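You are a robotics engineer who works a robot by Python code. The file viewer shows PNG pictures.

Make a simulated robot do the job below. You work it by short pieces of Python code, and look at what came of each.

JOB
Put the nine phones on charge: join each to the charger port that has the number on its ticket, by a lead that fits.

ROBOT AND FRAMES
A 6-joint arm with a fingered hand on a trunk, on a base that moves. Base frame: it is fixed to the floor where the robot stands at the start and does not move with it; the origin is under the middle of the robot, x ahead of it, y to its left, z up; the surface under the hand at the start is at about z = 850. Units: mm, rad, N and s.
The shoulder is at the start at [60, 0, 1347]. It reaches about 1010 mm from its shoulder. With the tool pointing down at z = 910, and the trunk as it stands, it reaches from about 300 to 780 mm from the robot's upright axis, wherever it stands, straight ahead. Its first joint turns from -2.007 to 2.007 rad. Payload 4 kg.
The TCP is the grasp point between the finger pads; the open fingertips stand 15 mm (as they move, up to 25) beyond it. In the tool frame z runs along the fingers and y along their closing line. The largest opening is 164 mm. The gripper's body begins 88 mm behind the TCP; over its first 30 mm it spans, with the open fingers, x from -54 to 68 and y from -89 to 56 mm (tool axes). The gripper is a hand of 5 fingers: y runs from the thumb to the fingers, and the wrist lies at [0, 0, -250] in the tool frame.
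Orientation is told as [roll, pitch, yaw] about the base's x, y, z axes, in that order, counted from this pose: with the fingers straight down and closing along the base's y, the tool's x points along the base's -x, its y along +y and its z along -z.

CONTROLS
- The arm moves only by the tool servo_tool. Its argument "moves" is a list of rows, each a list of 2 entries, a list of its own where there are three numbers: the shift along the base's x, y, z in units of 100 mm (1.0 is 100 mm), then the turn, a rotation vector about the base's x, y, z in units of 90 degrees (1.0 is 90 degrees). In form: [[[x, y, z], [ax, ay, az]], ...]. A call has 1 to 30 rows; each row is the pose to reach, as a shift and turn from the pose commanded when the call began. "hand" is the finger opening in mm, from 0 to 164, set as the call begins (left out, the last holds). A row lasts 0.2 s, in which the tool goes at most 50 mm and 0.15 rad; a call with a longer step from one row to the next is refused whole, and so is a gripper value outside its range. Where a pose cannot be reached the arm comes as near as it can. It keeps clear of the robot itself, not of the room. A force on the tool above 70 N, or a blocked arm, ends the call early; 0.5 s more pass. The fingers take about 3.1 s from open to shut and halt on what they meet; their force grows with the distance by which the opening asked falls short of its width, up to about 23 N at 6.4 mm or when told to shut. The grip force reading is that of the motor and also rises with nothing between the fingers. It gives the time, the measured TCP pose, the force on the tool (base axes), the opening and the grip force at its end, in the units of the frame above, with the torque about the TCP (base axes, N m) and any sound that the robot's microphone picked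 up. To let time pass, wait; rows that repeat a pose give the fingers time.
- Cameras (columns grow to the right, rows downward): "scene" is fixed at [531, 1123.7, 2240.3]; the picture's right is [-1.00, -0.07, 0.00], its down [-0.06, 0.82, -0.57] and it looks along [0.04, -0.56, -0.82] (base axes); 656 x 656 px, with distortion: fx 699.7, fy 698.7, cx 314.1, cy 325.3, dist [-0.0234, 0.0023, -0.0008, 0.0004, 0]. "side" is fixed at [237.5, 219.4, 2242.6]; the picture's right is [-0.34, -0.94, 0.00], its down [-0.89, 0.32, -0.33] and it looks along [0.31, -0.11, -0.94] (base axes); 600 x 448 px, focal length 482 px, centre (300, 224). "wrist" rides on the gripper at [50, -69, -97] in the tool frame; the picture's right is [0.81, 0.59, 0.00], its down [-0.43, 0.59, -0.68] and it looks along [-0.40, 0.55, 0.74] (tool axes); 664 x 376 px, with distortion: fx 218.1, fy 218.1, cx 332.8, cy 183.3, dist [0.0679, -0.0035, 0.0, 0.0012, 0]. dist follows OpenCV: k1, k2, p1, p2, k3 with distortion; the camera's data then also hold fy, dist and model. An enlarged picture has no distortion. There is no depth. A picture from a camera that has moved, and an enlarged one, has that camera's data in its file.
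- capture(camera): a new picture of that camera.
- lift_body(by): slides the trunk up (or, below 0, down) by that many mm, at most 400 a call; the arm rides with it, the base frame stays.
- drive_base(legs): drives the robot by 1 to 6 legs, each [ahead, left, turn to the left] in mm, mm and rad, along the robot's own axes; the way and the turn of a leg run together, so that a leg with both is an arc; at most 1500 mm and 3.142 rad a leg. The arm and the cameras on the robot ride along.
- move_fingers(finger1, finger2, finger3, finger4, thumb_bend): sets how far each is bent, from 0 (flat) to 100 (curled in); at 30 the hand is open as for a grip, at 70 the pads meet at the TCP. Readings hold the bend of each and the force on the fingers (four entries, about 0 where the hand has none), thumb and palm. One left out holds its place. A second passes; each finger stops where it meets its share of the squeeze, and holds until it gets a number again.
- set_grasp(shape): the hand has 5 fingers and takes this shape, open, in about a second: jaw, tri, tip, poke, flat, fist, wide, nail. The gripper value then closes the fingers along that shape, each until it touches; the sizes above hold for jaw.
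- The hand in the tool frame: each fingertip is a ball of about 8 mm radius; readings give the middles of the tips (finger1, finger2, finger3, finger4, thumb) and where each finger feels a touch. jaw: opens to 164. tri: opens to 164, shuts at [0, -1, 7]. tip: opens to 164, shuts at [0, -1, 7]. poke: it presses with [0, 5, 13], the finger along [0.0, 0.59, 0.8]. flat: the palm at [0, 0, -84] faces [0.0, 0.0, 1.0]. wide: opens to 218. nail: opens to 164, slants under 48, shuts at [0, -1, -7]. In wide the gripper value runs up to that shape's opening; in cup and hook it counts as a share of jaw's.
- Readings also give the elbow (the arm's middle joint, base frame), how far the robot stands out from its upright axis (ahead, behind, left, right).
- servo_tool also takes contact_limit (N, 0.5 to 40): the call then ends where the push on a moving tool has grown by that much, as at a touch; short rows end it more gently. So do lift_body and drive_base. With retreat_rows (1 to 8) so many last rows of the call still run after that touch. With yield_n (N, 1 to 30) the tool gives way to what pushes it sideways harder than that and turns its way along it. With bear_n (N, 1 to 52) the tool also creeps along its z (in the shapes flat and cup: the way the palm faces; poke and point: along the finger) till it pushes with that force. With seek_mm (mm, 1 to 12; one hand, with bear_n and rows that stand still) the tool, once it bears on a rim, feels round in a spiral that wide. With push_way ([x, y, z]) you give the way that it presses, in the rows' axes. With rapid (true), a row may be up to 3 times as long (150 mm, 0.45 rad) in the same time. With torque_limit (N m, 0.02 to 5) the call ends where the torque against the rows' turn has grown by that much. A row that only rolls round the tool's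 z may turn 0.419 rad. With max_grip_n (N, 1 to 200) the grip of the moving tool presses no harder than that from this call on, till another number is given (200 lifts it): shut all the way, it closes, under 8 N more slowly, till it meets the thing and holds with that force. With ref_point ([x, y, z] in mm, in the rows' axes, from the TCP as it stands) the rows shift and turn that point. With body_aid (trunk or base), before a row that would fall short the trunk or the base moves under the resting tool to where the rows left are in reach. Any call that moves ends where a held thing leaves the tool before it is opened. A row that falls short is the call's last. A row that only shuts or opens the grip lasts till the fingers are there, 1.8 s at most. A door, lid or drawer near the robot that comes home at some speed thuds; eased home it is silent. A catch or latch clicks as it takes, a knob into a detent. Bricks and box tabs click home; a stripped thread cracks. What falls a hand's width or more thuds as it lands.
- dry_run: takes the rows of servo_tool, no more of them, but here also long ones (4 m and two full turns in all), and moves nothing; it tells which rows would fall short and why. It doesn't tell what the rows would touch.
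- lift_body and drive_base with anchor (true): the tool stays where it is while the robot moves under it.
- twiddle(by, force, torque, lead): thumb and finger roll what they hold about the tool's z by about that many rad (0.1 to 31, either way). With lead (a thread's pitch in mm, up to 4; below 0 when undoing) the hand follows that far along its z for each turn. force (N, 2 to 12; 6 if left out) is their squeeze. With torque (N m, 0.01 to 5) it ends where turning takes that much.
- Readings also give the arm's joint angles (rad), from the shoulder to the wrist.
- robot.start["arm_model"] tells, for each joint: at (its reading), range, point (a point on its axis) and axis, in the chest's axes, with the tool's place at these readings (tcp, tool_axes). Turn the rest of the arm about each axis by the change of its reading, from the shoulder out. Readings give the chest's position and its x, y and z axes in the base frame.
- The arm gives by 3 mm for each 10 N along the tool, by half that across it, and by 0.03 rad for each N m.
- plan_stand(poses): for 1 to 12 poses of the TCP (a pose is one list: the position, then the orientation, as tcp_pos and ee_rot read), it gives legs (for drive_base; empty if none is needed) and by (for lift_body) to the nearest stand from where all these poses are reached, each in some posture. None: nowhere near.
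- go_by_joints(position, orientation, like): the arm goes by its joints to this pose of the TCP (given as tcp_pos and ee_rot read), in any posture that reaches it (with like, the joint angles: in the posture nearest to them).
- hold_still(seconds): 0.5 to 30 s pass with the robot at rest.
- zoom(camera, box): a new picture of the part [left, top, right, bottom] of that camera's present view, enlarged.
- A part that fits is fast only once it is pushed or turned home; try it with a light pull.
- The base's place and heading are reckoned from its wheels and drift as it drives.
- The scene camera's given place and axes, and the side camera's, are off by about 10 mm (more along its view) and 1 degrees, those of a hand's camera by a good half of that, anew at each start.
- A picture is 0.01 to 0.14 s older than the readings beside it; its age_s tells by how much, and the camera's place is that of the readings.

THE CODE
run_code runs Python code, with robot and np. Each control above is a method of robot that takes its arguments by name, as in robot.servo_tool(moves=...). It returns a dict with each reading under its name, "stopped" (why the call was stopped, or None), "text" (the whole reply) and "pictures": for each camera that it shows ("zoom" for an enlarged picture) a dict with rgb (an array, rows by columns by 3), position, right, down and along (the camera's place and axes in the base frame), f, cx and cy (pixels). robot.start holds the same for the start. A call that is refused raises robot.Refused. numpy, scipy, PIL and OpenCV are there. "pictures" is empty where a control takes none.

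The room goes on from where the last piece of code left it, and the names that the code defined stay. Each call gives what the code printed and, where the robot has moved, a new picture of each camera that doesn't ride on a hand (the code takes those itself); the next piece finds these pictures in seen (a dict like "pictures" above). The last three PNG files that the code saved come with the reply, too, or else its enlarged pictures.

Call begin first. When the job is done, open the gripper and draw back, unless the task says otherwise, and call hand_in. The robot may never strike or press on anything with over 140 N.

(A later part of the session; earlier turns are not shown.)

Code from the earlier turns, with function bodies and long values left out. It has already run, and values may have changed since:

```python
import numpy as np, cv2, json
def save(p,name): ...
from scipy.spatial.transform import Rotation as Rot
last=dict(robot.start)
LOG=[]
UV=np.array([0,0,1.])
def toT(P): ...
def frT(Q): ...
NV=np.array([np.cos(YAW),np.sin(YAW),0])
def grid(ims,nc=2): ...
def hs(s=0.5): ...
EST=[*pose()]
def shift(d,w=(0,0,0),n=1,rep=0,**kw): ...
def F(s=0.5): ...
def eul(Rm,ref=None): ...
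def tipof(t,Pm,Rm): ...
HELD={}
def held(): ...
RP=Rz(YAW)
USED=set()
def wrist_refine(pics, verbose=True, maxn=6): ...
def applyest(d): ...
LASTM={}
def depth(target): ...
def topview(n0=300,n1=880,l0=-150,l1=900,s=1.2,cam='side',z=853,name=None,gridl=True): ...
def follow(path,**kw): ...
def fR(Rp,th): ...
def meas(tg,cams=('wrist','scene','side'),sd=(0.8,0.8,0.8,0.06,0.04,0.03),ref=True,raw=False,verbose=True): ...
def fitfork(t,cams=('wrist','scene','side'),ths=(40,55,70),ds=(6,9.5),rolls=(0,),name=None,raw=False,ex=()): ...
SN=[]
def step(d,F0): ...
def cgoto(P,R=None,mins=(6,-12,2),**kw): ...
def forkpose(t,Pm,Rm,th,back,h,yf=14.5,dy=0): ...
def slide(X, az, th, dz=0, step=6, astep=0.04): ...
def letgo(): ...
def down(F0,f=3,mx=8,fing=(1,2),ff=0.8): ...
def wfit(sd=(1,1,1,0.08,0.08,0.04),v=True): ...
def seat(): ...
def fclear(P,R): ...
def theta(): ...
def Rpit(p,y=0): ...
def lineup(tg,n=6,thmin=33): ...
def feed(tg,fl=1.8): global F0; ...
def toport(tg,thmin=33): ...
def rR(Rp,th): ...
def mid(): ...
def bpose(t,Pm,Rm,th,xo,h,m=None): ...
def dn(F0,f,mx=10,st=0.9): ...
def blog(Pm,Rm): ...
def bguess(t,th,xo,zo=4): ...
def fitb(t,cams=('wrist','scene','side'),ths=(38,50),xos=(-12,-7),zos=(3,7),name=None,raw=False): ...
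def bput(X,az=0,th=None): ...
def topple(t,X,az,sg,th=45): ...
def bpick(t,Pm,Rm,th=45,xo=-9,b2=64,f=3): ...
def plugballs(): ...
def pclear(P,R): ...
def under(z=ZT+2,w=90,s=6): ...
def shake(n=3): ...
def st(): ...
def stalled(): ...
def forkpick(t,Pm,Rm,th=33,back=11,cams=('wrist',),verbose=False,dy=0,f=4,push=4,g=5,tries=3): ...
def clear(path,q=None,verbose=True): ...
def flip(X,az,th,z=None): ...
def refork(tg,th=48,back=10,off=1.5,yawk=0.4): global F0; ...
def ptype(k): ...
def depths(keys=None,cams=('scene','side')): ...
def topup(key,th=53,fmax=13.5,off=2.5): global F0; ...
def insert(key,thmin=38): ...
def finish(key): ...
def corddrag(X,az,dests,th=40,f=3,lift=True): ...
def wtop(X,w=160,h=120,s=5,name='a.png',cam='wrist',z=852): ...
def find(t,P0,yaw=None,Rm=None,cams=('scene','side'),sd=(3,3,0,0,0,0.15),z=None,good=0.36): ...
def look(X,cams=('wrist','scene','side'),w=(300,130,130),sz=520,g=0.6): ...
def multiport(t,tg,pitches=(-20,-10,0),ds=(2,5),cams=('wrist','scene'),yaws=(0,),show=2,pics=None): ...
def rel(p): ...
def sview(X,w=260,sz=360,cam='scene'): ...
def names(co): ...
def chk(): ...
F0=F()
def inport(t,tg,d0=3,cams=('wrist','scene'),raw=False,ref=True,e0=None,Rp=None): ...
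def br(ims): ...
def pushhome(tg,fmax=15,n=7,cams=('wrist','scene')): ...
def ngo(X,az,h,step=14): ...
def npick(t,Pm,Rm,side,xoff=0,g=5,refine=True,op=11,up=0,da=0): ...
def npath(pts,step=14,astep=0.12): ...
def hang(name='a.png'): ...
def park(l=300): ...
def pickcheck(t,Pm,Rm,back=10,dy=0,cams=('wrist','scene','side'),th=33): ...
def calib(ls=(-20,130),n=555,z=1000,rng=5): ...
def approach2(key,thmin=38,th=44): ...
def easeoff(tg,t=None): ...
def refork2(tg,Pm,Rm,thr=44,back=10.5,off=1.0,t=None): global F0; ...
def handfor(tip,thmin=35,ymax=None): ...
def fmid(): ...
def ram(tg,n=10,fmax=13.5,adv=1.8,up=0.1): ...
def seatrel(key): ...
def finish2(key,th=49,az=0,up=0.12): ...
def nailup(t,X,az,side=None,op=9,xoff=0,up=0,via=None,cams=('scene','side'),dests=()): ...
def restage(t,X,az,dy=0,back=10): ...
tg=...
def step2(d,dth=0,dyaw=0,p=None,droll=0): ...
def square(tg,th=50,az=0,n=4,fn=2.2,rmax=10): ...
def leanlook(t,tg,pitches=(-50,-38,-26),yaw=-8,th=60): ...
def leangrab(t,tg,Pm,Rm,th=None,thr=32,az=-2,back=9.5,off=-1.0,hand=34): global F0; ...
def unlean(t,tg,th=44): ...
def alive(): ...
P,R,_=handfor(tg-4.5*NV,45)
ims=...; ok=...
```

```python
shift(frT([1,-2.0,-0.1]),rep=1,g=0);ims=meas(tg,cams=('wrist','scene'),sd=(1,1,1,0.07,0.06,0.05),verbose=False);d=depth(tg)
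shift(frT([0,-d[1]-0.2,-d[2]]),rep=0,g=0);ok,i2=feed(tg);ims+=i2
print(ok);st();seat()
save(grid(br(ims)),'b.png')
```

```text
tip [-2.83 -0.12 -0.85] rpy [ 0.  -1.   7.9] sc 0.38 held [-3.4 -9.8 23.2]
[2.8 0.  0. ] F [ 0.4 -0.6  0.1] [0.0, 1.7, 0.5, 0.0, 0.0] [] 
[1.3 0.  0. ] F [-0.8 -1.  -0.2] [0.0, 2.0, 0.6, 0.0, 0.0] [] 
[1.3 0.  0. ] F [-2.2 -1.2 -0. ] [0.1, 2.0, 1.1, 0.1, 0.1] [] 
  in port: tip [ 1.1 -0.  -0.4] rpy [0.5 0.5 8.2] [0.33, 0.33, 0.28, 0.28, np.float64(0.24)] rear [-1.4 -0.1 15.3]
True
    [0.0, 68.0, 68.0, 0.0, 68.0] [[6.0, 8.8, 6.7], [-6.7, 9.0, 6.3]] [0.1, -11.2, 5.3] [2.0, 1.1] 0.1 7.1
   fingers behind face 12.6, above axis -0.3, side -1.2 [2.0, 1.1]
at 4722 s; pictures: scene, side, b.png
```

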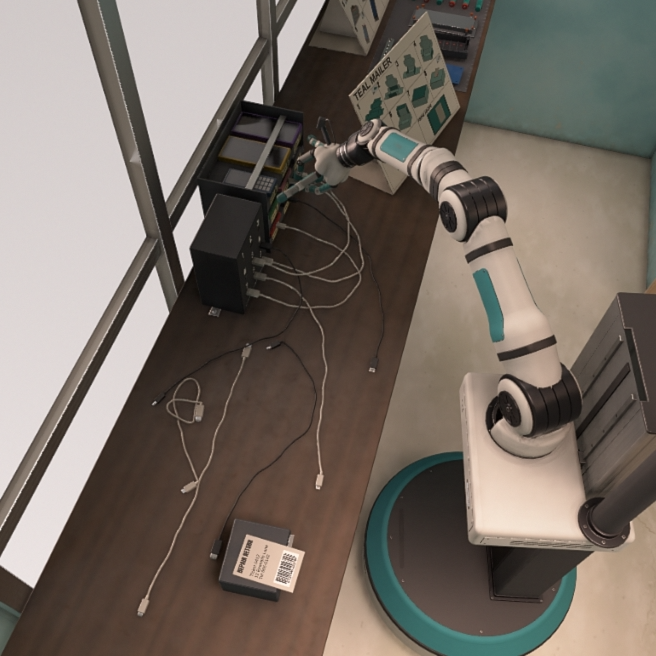

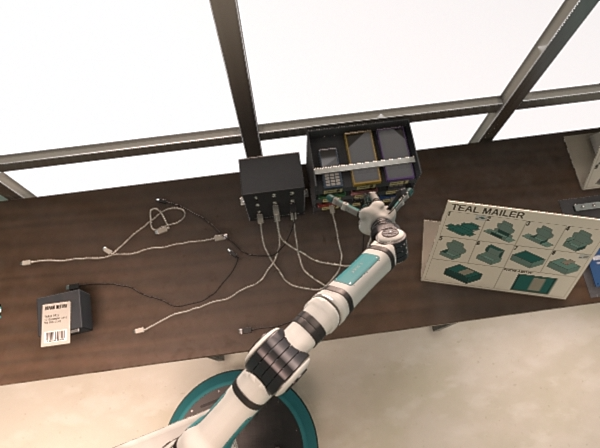

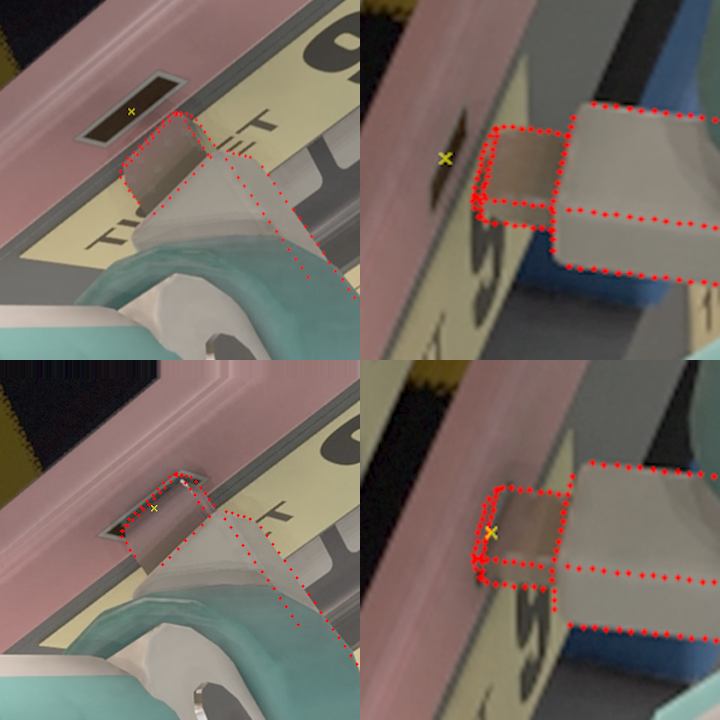

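```python
ims=square(tg,th=49,az=0,n=3,fn=2.6,rmax=0);st();seat()
d=depth(tg);e=eul(held()[1])
if d[0]>0.7 and max(abs(e[1]),abs(e[2]))<4:
    sn=ram(tg,n=5,up=0.2);hs();ims+=inport('C',tg,7 if sn else 3);seat();print(sn)
save(grid(br(ims)),'b.png')
```

```text
[ 0.3  1.5 -0.2] F [-2.9 -1.  -0. ] [0.1, 2.4, 1.1, 0.0, 0.0] [] 
[ 0.3  1.5 -0.2] F [-2.3 -0.8 -0. ] [0.0, 2.6, 1.1, 0.1, 0.0] [] 
  in port: tip [ 1.4  0.4 -0. ] rpy [0.1 0.  4.7] [0.33, 0.33, 0.3, 0.33] rear [-0.5 -0.2 14.5]
   hand 48.9 0.0 1.8
[ 0.   1.5 -0. ] F [-2.4 -0.9 -0.3] [0.1, 2.4, 1.1, 0.1, 0.1] [] 
[ 0.   1.5 -0. ] F [-3.1 -0.8 -0.4] [0.1, 3.2, 1.1, 0.0, 0.0] [] 
  in port: tip [ 1.5  0.1 -0.3] rpy [-1.3  0.6 -1.2] [0.36, 0.35, 0.33, 0.35] rear [-0.4 -0.7 14.6]
   hand 49.0 0.0 2.0
    [0.0, 69.0, 69.0, 0.0, 68.0] [[6.3, 8.8, 7.6], [-7.1, 8.8, 5.9]] [0.1, -11.2, 5.3] [3.1, 0.9] 0.0 6.6
   fingers behind face 12.1, above axis -2.1, side 0.1 [3.1, 0.9]
  F [-4.2  0.1  0.2] [0.1, 2.9, 1.3, 0.0, 0.1] [] 
  F [-7.8  0.2 -0.5] [0.1, 3.7, 2.3, 0.0, 0.0] [] 
  F [-7.8  1.  -0.3] [0.1, 3.9, 2.7, 0.0, 0.1] [] 
  F [-10.    0.1  -0.1] [0.0, 4.2, 3.2, 0.1, 0.1] [] 
  F [-11.5   0.    0.7] [0.1, 4.5, 4.1, 0.0, 0.0] [] 
  in port: tip [ 5.7 -0.1 -0.2] rpy [0.3 4.6 0. ] [0.37, 0.37, np.float64(0.21), 0.36] rear [-0.1  1.2 14.9]
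   fingers behind face 11.4, above axis -1.5, side 0.6 [4.0, 3.7]
False
at 4733 s; pictures: scene, side, b.png
```

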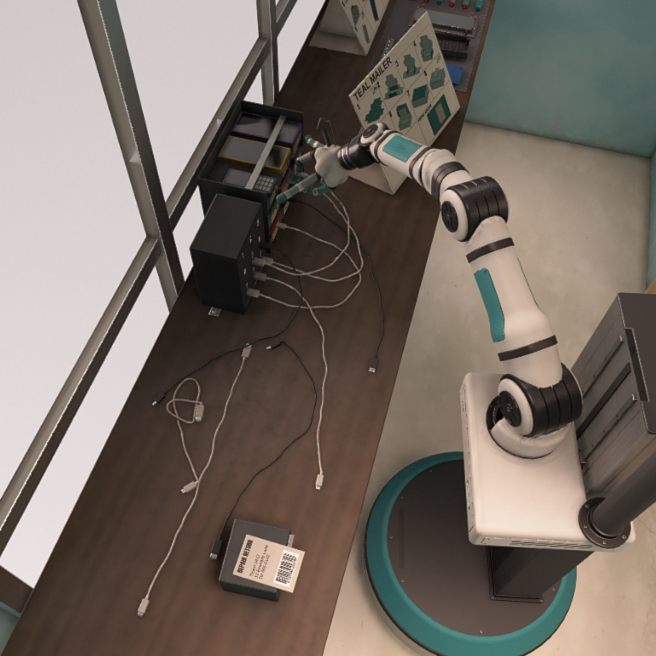

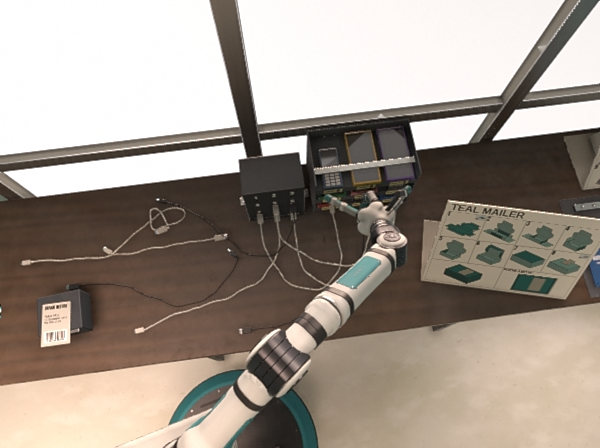

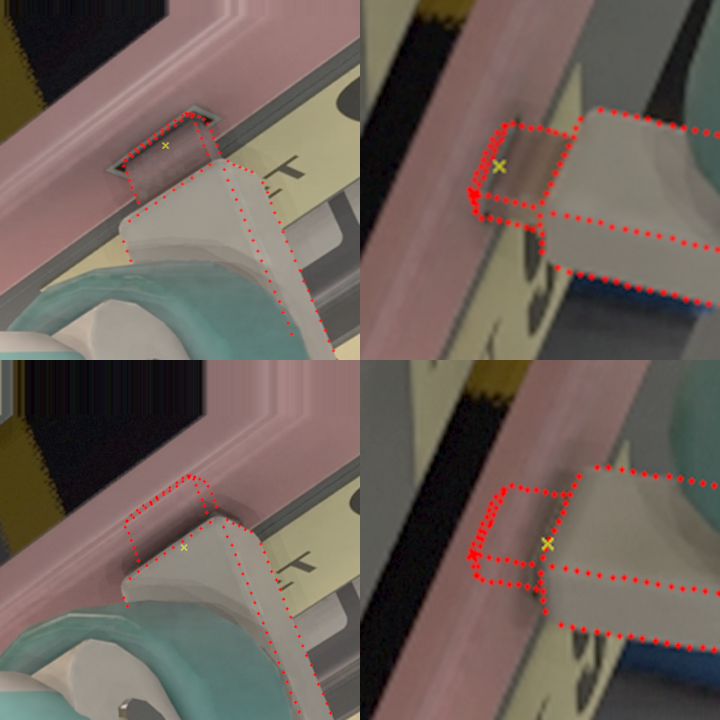

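```python
import inspect
r=robot.capture(camera='wrist')
from PIL import Image
Image.fromarray(r['pictures']['wrist']['rgb']).save('w.png')
```

```text
at 4733 s; pictures: w.png
```

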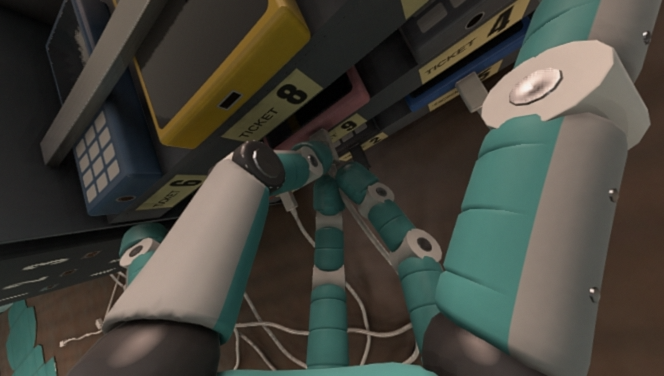

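```python
for k in range(3):
    Fm,h,r=step([1.3,0,-1.2],F0)
    if h or Fm[0]<-15 or r['stopped']: break
ims=inport(HELD['t'],tg,6);seat()
grid(ims) if False else None
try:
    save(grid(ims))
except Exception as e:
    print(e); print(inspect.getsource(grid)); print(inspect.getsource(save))
```

```text
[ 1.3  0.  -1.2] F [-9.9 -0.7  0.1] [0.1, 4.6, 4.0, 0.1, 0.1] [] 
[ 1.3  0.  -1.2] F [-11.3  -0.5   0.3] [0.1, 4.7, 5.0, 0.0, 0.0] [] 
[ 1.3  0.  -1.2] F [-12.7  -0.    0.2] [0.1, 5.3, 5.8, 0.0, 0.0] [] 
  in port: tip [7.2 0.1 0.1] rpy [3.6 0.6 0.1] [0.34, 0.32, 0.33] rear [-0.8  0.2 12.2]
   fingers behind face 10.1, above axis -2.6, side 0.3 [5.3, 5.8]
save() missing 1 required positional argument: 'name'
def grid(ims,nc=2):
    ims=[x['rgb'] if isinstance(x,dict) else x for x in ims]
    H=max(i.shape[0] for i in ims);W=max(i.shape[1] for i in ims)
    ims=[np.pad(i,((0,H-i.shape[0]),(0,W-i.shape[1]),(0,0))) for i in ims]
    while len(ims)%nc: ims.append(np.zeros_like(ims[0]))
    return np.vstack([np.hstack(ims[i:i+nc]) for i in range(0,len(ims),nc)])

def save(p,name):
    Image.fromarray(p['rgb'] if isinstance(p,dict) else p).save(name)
at 4737 s; pictures: scene, side, 8702_zoom.png, 8704_zoom.png, 8706_zoom.png
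```

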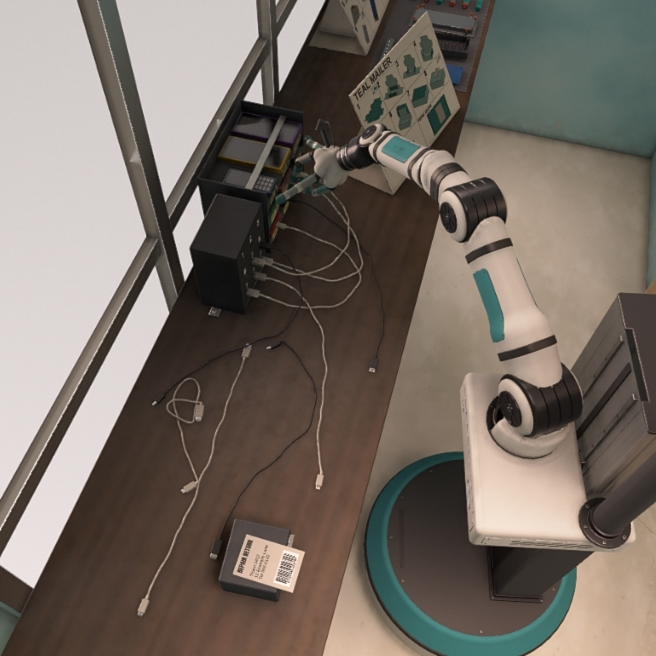

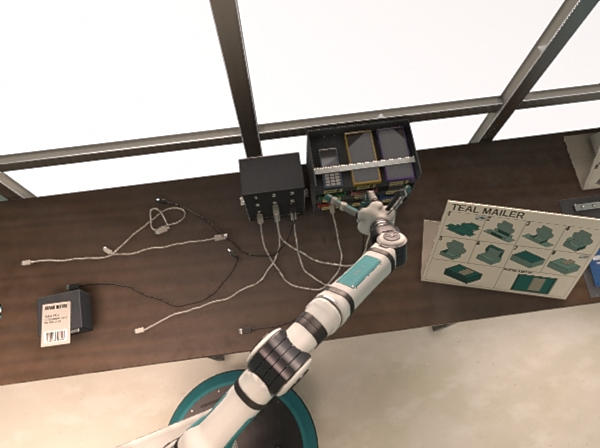

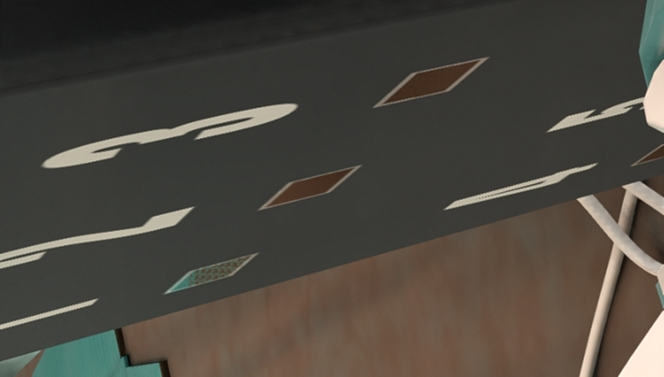

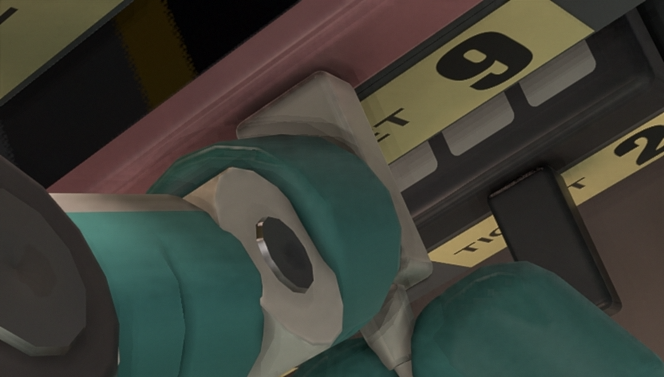

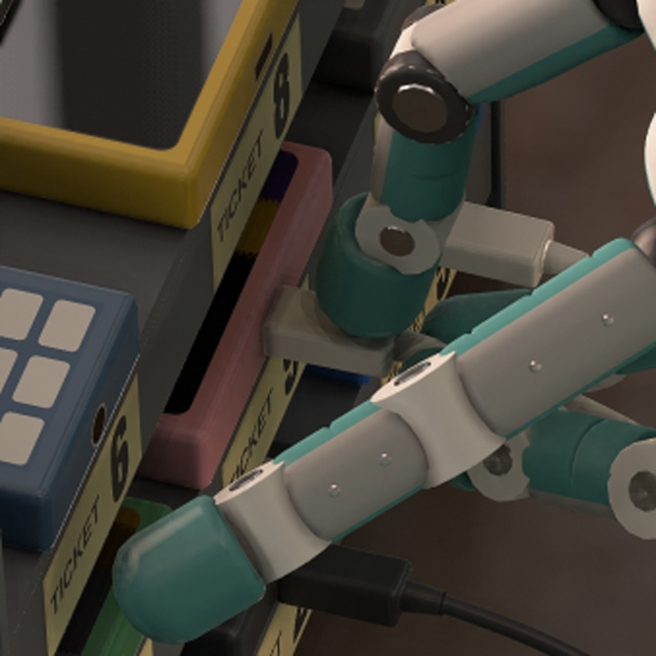

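```python
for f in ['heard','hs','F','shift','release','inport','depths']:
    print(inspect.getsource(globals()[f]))
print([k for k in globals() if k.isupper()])
print(last['text'])
save(robot.capture(camera='wrist')['pictures']['wrist'],'w.png')
```

```text
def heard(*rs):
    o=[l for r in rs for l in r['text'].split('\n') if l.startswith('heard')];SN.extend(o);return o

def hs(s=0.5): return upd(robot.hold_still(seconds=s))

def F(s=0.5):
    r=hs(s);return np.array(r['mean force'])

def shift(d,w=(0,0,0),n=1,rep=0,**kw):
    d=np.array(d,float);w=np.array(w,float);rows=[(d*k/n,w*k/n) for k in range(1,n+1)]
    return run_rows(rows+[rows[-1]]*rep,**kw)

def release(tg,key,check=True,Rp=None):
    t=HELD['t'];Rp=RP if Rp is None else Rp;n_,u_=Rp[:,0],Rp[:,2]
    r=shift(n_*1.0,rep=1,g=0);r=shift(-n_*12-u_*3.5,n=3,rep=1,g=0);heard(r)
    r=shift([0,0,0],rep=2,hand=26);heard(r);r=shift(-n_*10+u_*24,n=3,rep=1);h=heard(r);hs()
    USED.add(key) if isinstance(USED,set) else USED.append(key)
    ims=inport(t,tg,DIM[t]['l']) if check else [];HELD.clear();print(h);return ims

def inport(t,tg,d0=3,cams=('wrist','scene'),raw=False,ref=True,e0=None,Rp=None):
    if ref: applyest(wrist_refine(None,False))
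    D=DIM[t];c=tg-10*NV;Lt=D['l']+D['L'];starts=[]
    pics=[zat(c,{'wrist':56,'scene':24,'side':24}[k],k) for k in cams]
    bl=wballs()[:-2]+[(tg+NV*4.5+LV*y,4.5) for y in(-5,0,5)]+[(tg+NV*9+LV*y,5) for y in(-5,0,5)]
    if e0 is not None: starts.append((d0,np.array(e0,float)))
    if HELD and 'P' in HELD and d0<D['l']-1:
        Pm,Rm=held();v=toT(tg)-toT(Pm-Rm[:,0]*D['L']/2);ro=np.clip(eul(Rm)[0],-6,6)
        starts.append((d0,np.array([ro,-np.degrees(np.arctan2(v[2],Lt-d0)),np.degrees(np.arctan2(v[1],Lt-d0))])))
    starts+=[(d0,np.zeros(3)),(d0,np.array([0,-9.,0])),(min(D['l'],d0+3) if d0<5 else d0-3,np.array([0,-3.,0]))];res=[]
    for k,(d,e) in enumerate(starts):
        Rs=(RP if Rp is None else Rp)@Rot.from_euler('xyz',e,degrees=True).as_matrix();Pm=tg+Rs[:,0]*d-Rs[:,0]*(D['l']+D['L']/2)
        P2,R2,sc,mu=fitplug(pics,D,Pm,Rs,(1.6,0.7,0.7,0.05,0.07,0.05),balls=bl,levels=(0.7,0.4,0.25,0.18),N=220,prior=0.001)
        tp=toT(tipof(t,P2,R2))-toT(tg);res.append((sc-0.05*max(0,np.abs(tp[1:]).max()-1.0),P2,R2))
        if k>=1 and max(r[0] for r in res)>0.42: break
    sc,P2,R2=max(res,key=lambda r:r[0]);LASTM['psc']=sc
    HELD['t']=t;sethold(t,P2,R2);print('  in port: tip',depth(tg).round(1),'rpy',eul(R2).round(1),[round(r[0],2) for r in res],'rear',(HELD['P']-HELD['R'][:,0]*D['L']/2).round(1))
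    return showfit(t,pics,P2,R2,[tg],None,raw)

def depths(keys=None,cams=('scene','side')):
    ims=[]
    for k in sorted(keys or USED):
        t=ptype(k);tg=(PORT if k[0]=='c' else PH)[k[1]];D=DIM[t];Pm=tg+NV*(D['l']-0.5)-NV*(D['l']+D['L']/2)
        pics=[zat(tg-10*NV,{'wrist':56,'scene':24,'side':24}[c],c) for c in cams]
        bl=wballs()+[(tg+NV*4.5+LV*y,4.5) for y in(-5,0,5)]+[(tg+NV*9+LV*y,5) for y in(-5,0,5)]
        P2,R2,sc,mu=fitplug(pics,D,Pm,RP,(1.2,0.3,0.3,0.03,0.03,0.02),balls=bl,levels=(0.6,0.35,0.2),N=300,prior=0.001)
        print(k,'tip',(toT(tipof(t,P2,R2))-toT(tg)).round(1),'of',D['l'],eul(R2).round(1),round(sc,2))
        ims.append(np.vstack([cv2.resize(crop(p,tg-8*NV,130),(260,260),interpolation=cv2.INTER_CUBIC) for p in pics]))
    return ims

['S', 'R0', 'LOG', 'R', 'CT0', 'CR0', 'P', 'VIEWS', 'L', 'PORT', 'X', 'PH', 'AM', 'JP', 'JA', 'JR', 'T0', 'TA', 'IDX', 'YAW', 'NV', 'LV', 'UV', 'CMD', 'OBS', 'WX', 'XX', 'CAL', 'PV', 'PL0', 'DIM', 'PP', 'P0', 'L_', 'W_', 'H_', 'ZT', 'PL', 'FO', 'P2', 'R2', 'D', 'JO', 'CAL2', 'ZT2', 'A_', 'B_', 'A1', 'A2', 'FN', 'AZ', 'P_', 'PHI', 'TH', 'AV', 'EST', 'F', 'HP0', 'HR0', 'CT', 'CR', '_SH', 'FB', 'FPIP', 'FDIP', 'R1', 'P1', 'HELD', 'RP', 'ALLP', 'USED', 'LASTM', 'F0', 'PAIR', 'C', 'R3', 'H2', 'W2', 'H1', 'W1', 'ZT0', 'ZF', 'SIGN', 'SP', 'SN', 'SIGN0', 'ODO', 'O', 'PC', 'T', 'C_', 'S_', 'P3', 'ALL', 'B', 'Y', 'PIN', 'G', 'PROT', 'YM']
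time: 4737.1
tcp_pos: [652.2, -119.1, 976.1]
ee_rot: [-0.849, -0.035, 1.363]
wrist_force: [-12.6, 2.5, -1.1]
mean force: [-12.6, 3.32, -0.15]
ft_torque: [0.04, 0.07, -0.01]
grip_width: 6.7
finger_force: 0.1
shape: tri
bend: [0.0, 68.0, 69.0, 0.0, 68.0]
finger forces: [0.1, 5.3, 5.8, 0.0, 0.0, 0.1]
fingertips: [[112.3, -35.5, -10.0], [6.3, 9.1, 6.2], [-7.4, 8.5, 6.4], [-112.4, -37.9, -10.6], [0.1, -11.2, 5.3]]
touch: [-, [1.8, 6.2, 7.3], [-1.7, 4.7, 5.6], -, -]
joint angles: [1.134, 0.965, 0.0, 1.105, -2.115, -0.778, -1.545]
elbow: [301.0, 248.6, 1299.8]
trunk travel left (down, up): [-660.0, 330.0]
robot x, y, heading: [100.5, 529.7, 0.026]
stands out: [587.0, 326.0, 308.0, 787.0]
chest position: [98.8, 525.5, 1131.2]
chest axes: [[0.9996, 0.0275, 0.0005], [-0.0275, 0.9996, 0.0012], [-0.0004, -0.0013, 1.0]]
at 4737 s; pictures: w.png
```

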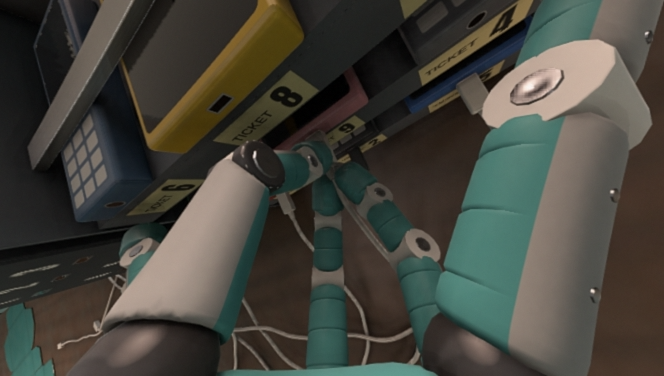

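```python
print(SN[-12:]); print(len(LOG))
try:
    for x in LOG[-3:]: print(str(x)[:300])
except Exception as e: print(e)
save(robot.capture(camera='wrist')['pictures']['wrist'],'w.png')
```

```text
['heard: snap', 'heard: snap', 'heard: snap', 'heard: snap', 'heard: snap', 'heard: snap', 'heard: snap', 'heard: snap']
0
at 4737 s; pictures: w.png
```

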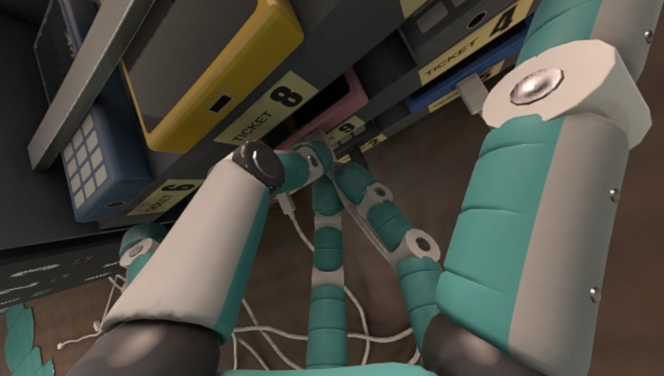

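```python
ALLSND=[]
def upd(r):
    global last
    if 'tcp_pos' in r: last=r
    for l_ in r.get('text','').split('\n'):
        if l_.startswith('heard'): ALLSND.append((r.get('time'),l_));print('   [sound]',r.get('time'),l_)
    return r
for k in range(4):
    Fm,h,r=step([1.3,0,0.0],F0)
    if h or Fm[0]<-16.5 or r['stopped']: break
ims=inport(HELD['t'],tg,7,raw=True);seat()
save(grid(ims),'a.png')
```

```text
[1.3 0.  0. ] F [-9.1 -0.2 -0. ] [0.0, 5.4, 4.4, 0.0, 3.0] [] 
[1.3 0.  0. ] F [-8.2 -1.4 -1. ] [0.0, 7.0, 5.1, 0.0, 3.6] [] 
[1.3 0.  0. ] F [-8.4 -1.4 -0.1] [0.0, 5.4, 3.8, 0.0, 4.3] [] 
[1.3 0.  0. ] F [-11.3  -1.3   0. ] [0.0, 6.5, 5.3, 0.1, 3.7] [] 
  in port: tip [7.8 1.8 1.9] rpy [4.5 0.2 3.1] [np.float64(0.09), np.float64(0.02), np.float64(0.15)] rear [0.  4.9 5.1]
   fingers behind face 1.4, above axis -4.1, side 0.2 [6.5, 5.3]
at 4743 s; pictures: scene, side, a.png
```

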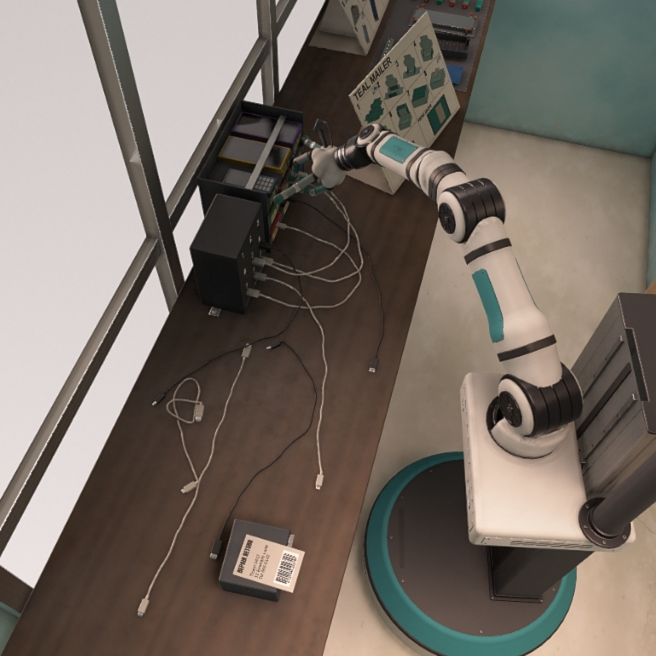

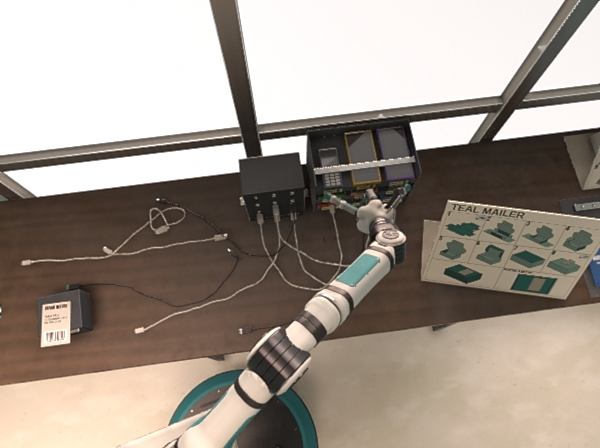

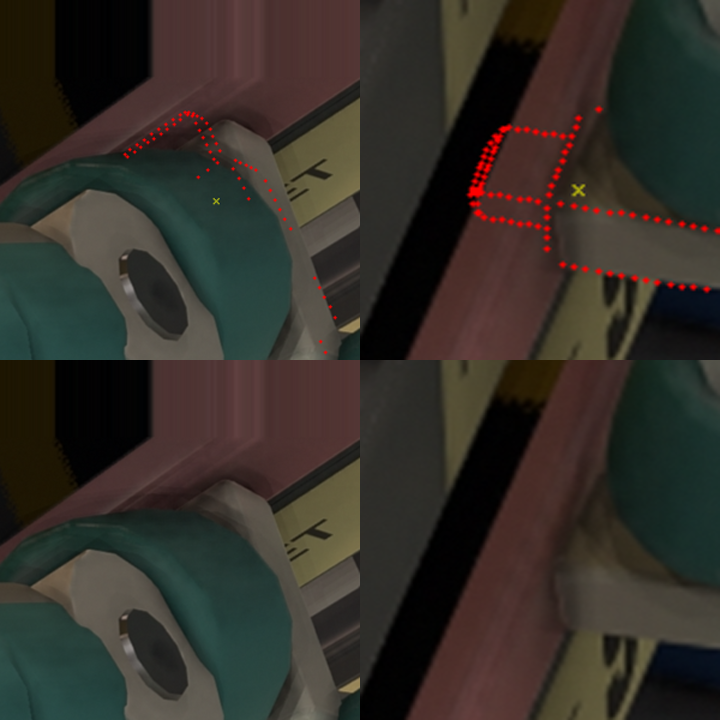

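```python
for k in range(8):
    Fm,h,r=step([-1.2,0,0.0],F0)
    if h or Fm[0]>2.5 or r['stopped']: break
ims=inport(HELD['t'],tg,7,raw=True);seat()
save(grid(ims),'a.png')
```

```text
[-1.2  0.   0. ] F [-7.3 -1.2 -0.1] [0.1, 7.4, 1.3, 0.1, 2.0] [] 
[-1.2  0.   0. ] F [-6.8 -0.4 -0.5] [0.1, 7.6, 1.6, 0.0, 3.0] [] 
[-1.2  0.   0. ] F [-5.7  0.3 -0.1] [0.0, 7.1, 3.2, 0.0, 5.5] [] 
[-1.2  0.   0. ] F [-3.  1. -0.] [0.0, 6.4, 3.7, 0.0, 5.0] [] 
[-1.2  0.   0. ] F [-2.6 -0.1  0.1] [0.1, 5.8, 5.0, 0.0, 4.4] [] 
[-1.2  0.   0. ] F [0.  1.3 0.7] [0.0, 3.2, 3.6, 0.1, 5.9] [] 
[-1.2  0.   0. ] F [2.9 1.  1.1] [0.0, 2.4, 3.2, 0.1, 5.6] [] 
  in port: tip [7.7 0.6 0.4] rpy [3.3 3.  0.9] [0.35, 0.33, 0.33] rear [ 0.8 -0.5  6.9]
   fingers behind face 5.4, above axis -7.0, side -1.1 [2.4, 3.2]
at 4752 s; pictures: scene, side, a.png
```

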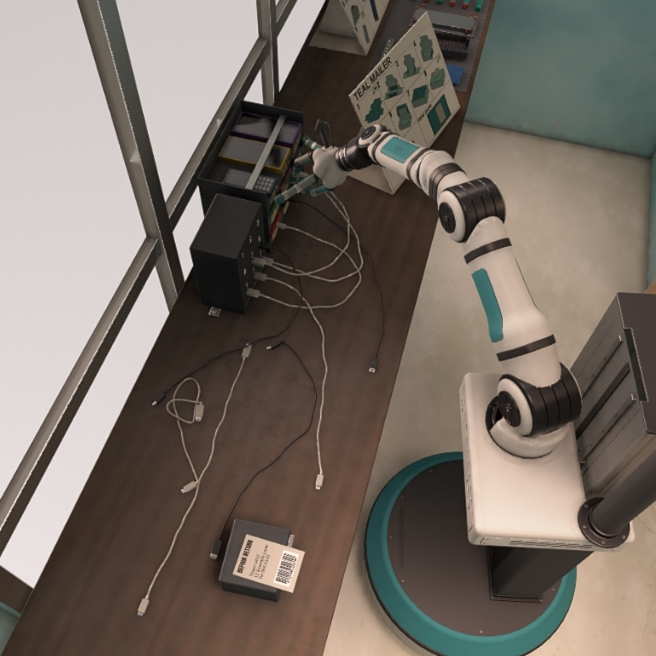

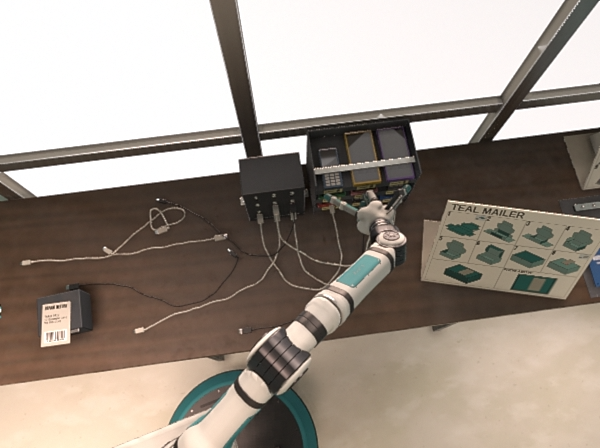

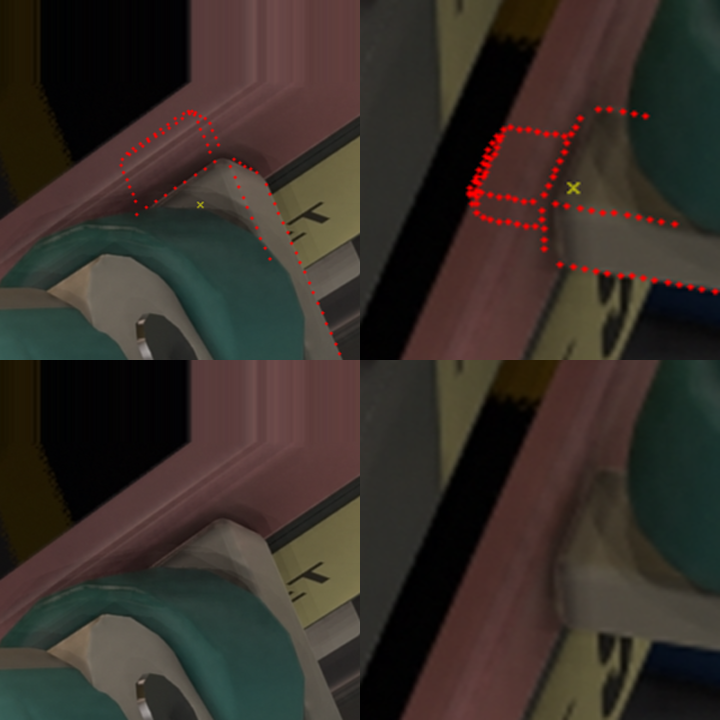

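```python
step([1.2,0,0],F0)
r=shift([0,0,0],rep=1,hand=18);hs();print(last['finger forces'],toT(F()-F0).round(1))
shift(-NV*9,n=3,rep=1,g=0);print(last['finger forces'])
shift([0,0,0],rep=2,hand=27);print(last['finger forces'])
shift(-NV*10+UV*24,n=3,rep=1);hs();print(last['finger forces'])
USED.add(('p',9)) if isinstance(USED,set) else USED.append(('p',9))
ims=inport('C',tg,7,raw=True);HELD.clear()
cgoto(EST[0]+frT([-40,10,35]),step=20,mins=(6,-12,-3));hs()
save(grid(ims),'a.png')
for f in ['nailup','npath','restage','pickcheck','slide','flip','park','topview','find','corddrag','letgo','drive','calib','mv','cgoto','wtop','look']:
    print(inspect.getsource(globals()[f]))
```

```text
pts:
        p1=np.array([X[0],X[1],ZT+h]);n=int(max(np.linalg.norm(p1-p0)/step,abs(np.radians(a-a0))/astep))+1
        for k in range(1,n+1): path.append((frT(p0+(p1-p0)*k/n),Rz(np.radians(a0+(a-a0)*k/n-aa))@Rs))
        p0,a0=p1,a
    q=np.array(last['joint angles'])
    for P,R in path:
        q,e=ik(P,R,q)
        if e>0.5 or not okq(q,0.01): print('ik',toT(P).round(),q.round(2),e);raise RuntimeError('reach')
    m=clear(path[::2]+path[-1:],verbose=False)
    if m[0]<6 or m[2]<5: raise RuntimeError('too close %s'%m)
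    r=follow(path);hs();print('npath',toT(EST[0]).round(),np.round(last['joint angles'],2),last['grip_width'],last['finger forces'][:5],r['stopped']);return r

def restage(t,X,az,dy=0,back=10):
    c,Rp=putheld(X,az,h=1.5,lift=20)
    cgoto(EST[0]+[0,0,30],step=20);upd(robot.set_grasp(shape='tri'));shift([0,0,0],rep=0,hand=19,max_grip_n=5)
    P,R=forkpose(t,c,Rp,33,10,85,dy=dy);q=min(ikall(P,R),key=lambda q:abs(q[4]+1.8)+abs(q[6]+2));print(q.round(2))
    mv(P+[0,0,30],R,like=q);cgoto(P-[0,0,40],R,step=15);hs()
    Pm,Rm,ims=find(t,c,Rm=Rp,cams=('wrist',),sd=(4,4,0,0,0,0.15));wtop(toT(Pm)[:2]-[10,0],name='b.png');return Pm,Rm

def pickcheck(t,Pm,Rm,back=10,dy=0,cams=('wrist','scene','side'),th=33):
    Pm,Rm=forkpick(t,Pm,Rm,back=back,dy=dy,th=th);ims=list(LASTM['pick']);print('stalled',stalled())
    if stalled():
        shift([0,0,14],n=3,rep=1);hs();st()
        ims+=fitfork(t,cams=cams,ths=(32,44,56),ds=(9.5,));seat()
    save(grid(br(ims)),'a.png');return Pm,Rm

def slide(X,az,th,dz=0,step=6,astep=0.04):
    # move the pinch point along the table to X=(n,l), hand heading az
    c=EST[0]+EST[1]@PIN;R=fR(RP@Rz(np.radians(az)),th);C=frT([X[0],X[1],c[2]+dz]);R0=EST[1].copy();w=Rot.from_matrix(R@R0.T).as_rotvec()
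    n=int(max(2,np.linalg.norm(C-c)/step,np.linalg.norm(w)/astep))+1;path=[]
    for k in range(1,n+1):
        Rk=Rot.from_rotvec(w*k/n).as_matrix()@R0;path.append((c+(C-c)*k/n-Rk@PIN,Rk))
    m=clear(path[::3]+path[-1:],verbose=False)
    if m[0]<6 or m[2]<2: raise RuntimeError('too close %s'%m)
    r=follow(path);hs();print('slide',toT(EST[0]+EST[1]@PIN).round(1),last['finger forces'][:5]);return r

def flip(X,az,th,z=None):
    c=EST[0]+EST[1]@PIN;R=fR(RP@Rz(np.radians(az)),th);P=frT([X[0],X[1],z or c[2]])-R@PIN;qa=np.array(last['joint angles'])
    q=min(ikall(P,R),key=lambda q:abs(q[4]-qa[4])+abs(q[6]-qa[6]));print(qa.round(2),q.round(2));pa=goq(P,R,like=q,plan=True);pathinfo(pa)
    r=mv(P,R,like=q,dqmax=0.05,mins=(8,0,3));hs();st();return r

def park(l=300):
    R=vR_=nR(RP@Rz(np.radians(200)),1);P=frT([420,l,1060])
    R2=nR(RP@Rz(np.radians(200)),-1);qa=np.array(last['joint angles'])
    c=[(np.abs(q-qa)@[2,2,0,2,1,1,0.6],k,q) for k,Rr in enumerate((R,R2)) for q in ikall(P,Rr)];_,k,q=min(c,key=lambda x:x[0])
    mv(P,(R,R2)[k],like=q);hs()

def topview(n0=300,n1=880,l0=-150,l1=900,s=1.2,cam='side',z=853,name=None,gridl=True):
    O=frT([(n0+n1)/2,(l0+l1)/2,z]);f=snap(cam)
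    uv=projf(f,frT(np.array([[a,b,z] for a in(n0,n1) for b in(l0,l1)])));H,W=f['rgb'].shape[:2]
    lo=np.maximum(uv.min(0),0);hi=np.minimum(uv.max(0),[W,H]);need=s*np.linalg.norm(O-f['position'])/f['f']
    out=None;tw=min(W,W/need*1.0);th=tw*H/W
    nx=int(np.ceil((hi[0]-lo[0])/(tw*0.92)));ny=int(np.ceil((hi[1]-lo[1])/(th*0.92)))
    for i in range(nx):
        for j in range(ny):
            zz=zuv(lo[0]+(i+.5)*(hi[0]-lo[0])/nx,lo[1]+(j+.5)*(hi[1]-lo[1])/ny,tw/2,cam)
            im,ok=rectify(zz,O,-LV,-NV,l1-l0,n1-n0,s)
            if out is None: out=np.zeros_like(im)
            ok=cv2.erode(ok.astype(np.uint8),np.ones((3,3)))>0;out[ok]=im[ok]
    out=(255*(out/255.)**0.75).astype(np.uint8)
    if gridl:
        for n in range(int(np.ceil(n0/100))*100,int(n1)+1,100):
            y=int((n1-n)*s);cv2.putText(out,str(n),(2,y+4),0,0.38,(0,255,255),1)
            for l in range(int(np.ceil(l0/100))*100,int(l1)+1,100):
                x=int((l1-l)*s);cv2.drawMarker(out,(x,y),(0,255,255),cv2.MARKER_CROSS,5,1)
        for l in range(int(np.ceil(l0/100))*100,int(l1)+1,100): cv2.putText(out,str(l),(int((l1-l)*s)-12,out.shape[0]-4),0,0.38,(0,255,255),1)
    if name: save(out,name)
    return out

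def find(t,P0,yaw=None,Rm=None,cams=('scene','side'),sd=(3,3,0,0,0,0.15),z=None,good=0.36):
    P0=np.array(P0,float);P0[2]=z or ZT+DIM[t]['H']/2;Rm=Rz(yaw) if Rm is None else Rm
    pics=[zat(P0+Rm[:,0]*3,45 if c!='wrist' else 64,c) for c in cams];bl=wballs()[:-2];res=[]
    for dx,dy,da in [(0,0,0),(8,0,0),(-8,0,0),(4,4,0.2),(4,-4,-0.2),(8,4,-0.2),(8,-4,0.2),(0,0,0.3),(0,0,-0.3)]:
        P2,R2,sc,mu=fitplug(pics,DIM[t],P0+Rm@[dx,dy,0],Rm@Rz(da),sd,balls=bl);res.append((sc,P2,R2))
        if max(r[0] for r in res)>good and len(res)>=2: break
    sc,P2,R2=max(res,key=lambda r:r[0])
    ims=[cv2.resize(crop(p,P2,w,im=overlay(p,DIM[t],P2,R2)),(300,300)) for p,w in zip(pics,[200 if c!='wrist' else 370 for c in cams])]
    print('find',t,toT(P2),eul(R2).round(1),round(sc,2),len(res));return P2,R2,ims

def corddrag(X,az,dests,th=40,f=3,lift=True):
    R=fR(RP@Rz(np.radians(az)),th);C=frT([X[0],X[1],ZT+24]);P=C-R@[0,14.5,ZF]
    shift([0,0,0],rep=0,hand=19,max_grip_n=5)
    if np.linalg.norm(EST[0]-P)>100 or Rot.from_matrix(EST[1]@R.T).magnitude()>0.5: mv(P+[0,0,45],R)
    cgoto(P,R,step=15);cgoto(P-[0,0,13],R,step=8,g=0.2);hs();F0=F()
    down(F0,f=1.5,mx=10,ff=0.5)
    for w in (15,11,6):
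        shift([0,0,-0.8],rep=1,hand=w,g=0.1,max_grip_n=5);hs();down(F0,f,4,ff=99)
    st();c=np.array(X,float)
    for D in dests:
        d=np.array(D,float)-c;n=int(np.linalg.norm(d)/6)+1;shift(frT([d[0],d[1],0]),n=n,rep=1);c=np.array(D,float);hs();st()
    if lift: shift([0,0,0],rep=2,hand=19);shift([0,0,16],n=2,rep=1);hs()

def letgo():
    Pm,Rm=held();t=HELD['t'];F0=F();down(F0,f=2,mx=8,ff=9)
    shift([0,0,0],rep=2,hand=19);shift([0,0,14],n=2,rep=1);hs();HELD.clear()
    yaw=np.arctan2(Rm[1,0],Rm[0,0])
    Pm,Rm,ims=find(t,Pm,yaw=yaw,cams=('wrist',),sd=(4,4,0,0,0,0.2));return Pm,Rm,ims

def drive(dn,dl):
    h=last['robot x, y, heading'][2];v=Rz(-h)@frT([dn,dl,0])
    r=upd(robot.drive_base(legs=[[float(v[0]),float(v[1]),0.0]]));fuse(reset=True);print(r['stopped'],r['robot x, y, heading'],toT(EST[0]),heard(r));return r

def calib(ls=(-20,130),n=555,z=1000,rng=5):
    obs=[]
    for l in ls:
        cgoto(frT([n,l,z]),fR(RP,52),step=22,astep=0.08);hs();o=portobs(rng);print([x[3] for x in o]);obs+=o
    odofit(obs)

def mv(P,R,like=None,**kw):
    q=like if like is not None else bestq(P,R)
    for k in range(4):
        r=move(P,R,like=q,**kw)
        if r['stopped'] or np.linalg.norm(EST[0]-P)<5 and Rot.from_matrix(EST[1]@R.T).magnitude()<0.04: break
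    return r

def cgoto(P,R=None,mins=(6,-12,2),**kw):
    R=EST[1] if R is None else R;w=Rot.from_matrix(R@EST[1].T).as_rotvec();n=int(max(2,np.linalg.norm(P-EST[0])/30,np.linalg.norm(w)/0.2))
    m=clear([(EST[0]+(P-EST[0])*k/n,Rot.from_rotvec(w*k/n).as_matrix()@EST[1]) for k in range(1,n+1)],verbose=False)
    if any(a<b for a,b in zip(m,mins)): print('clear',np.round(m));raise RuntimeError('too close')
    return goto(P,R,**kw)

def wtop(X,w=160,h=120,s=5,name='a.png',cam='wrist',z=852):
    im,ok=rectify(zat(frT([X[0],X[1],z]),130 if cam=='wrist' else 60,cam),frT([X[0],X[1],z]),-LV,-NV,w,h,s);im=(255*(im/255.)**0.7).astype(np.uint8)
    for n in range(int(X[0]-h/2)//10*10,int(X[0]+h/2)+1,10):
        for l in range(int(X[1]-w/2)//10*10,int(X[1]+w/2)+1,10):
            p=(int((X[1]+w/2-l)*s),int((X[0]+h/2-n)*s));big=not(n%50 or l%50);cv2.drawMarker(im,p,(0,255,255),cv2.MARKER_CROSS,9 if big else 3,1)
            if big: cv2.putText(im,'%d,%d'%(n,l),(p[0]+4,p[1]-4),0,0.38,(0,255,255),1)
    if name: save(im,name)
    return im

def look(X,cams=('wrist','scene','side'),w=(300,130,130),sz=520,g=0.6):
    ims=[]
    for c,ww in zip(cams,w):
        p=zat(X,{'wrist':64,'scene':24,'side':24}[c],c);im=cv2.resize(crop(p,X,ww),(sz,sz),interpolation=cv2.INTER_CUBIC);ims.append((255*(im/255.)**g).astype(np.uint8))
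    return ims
at 4761 s; pictures: scene, side, a.png
```

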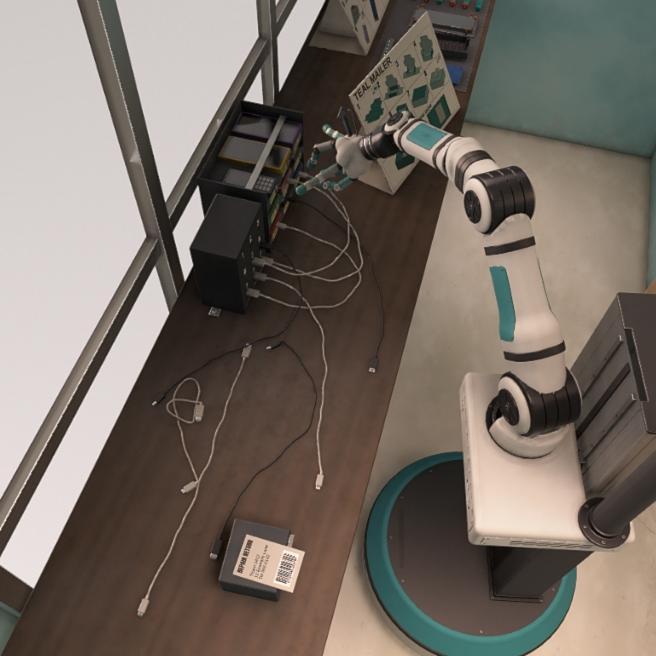

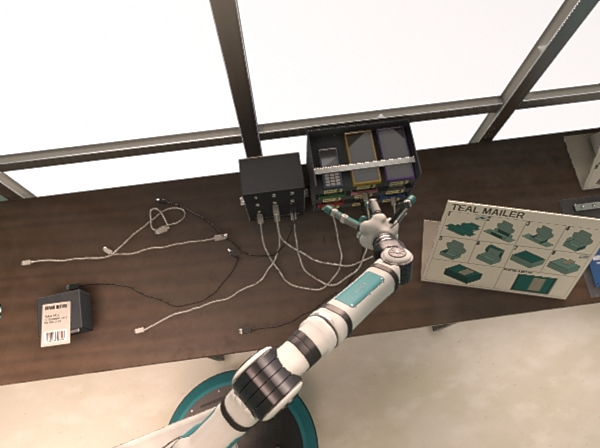

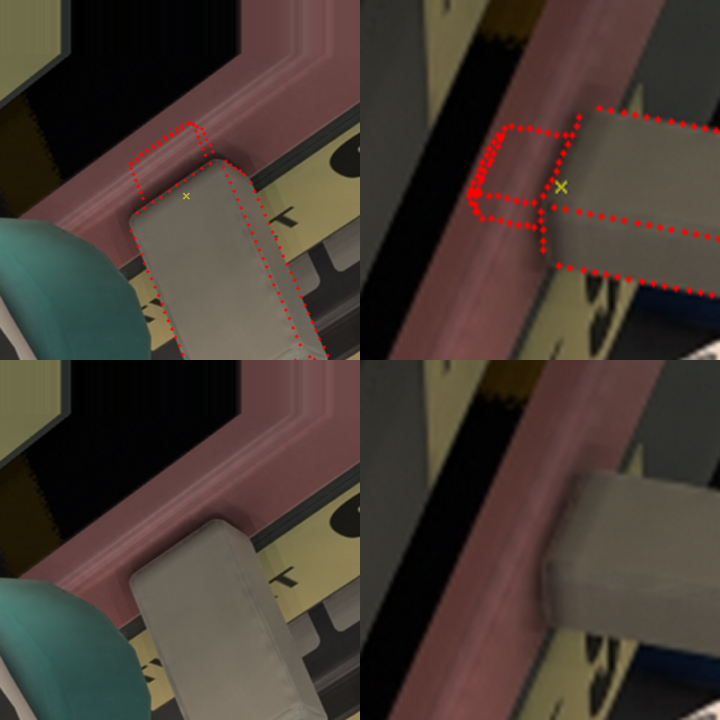

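```python
print(USED,ALLSND)
park(l=120)
topview(300,880,-200,1100,s=1.0,name='a.png');topview(300,880,-200,1100,s=1.0,cam='scene',name='b.png')
```

```text
{('c', 6), ('c', 9), ('p', 9), ('p', 5), ('c', 8), ('p', 2), ('c', 5), ('c', 7), ('p', 7)} []
follow err 4.5 time: 4768.3
tcp_pos: [440.1, 34.3, 1058.5]
ee_rot: [-0.004, -0.002, 0.144]
wrist_force: [0.6, 0.5, 0.2]
ft_torque: [-0.03, -0.01, -0.04]
grip_width:
at 4769 s; pictures: scene, side, a.png, b.png
```

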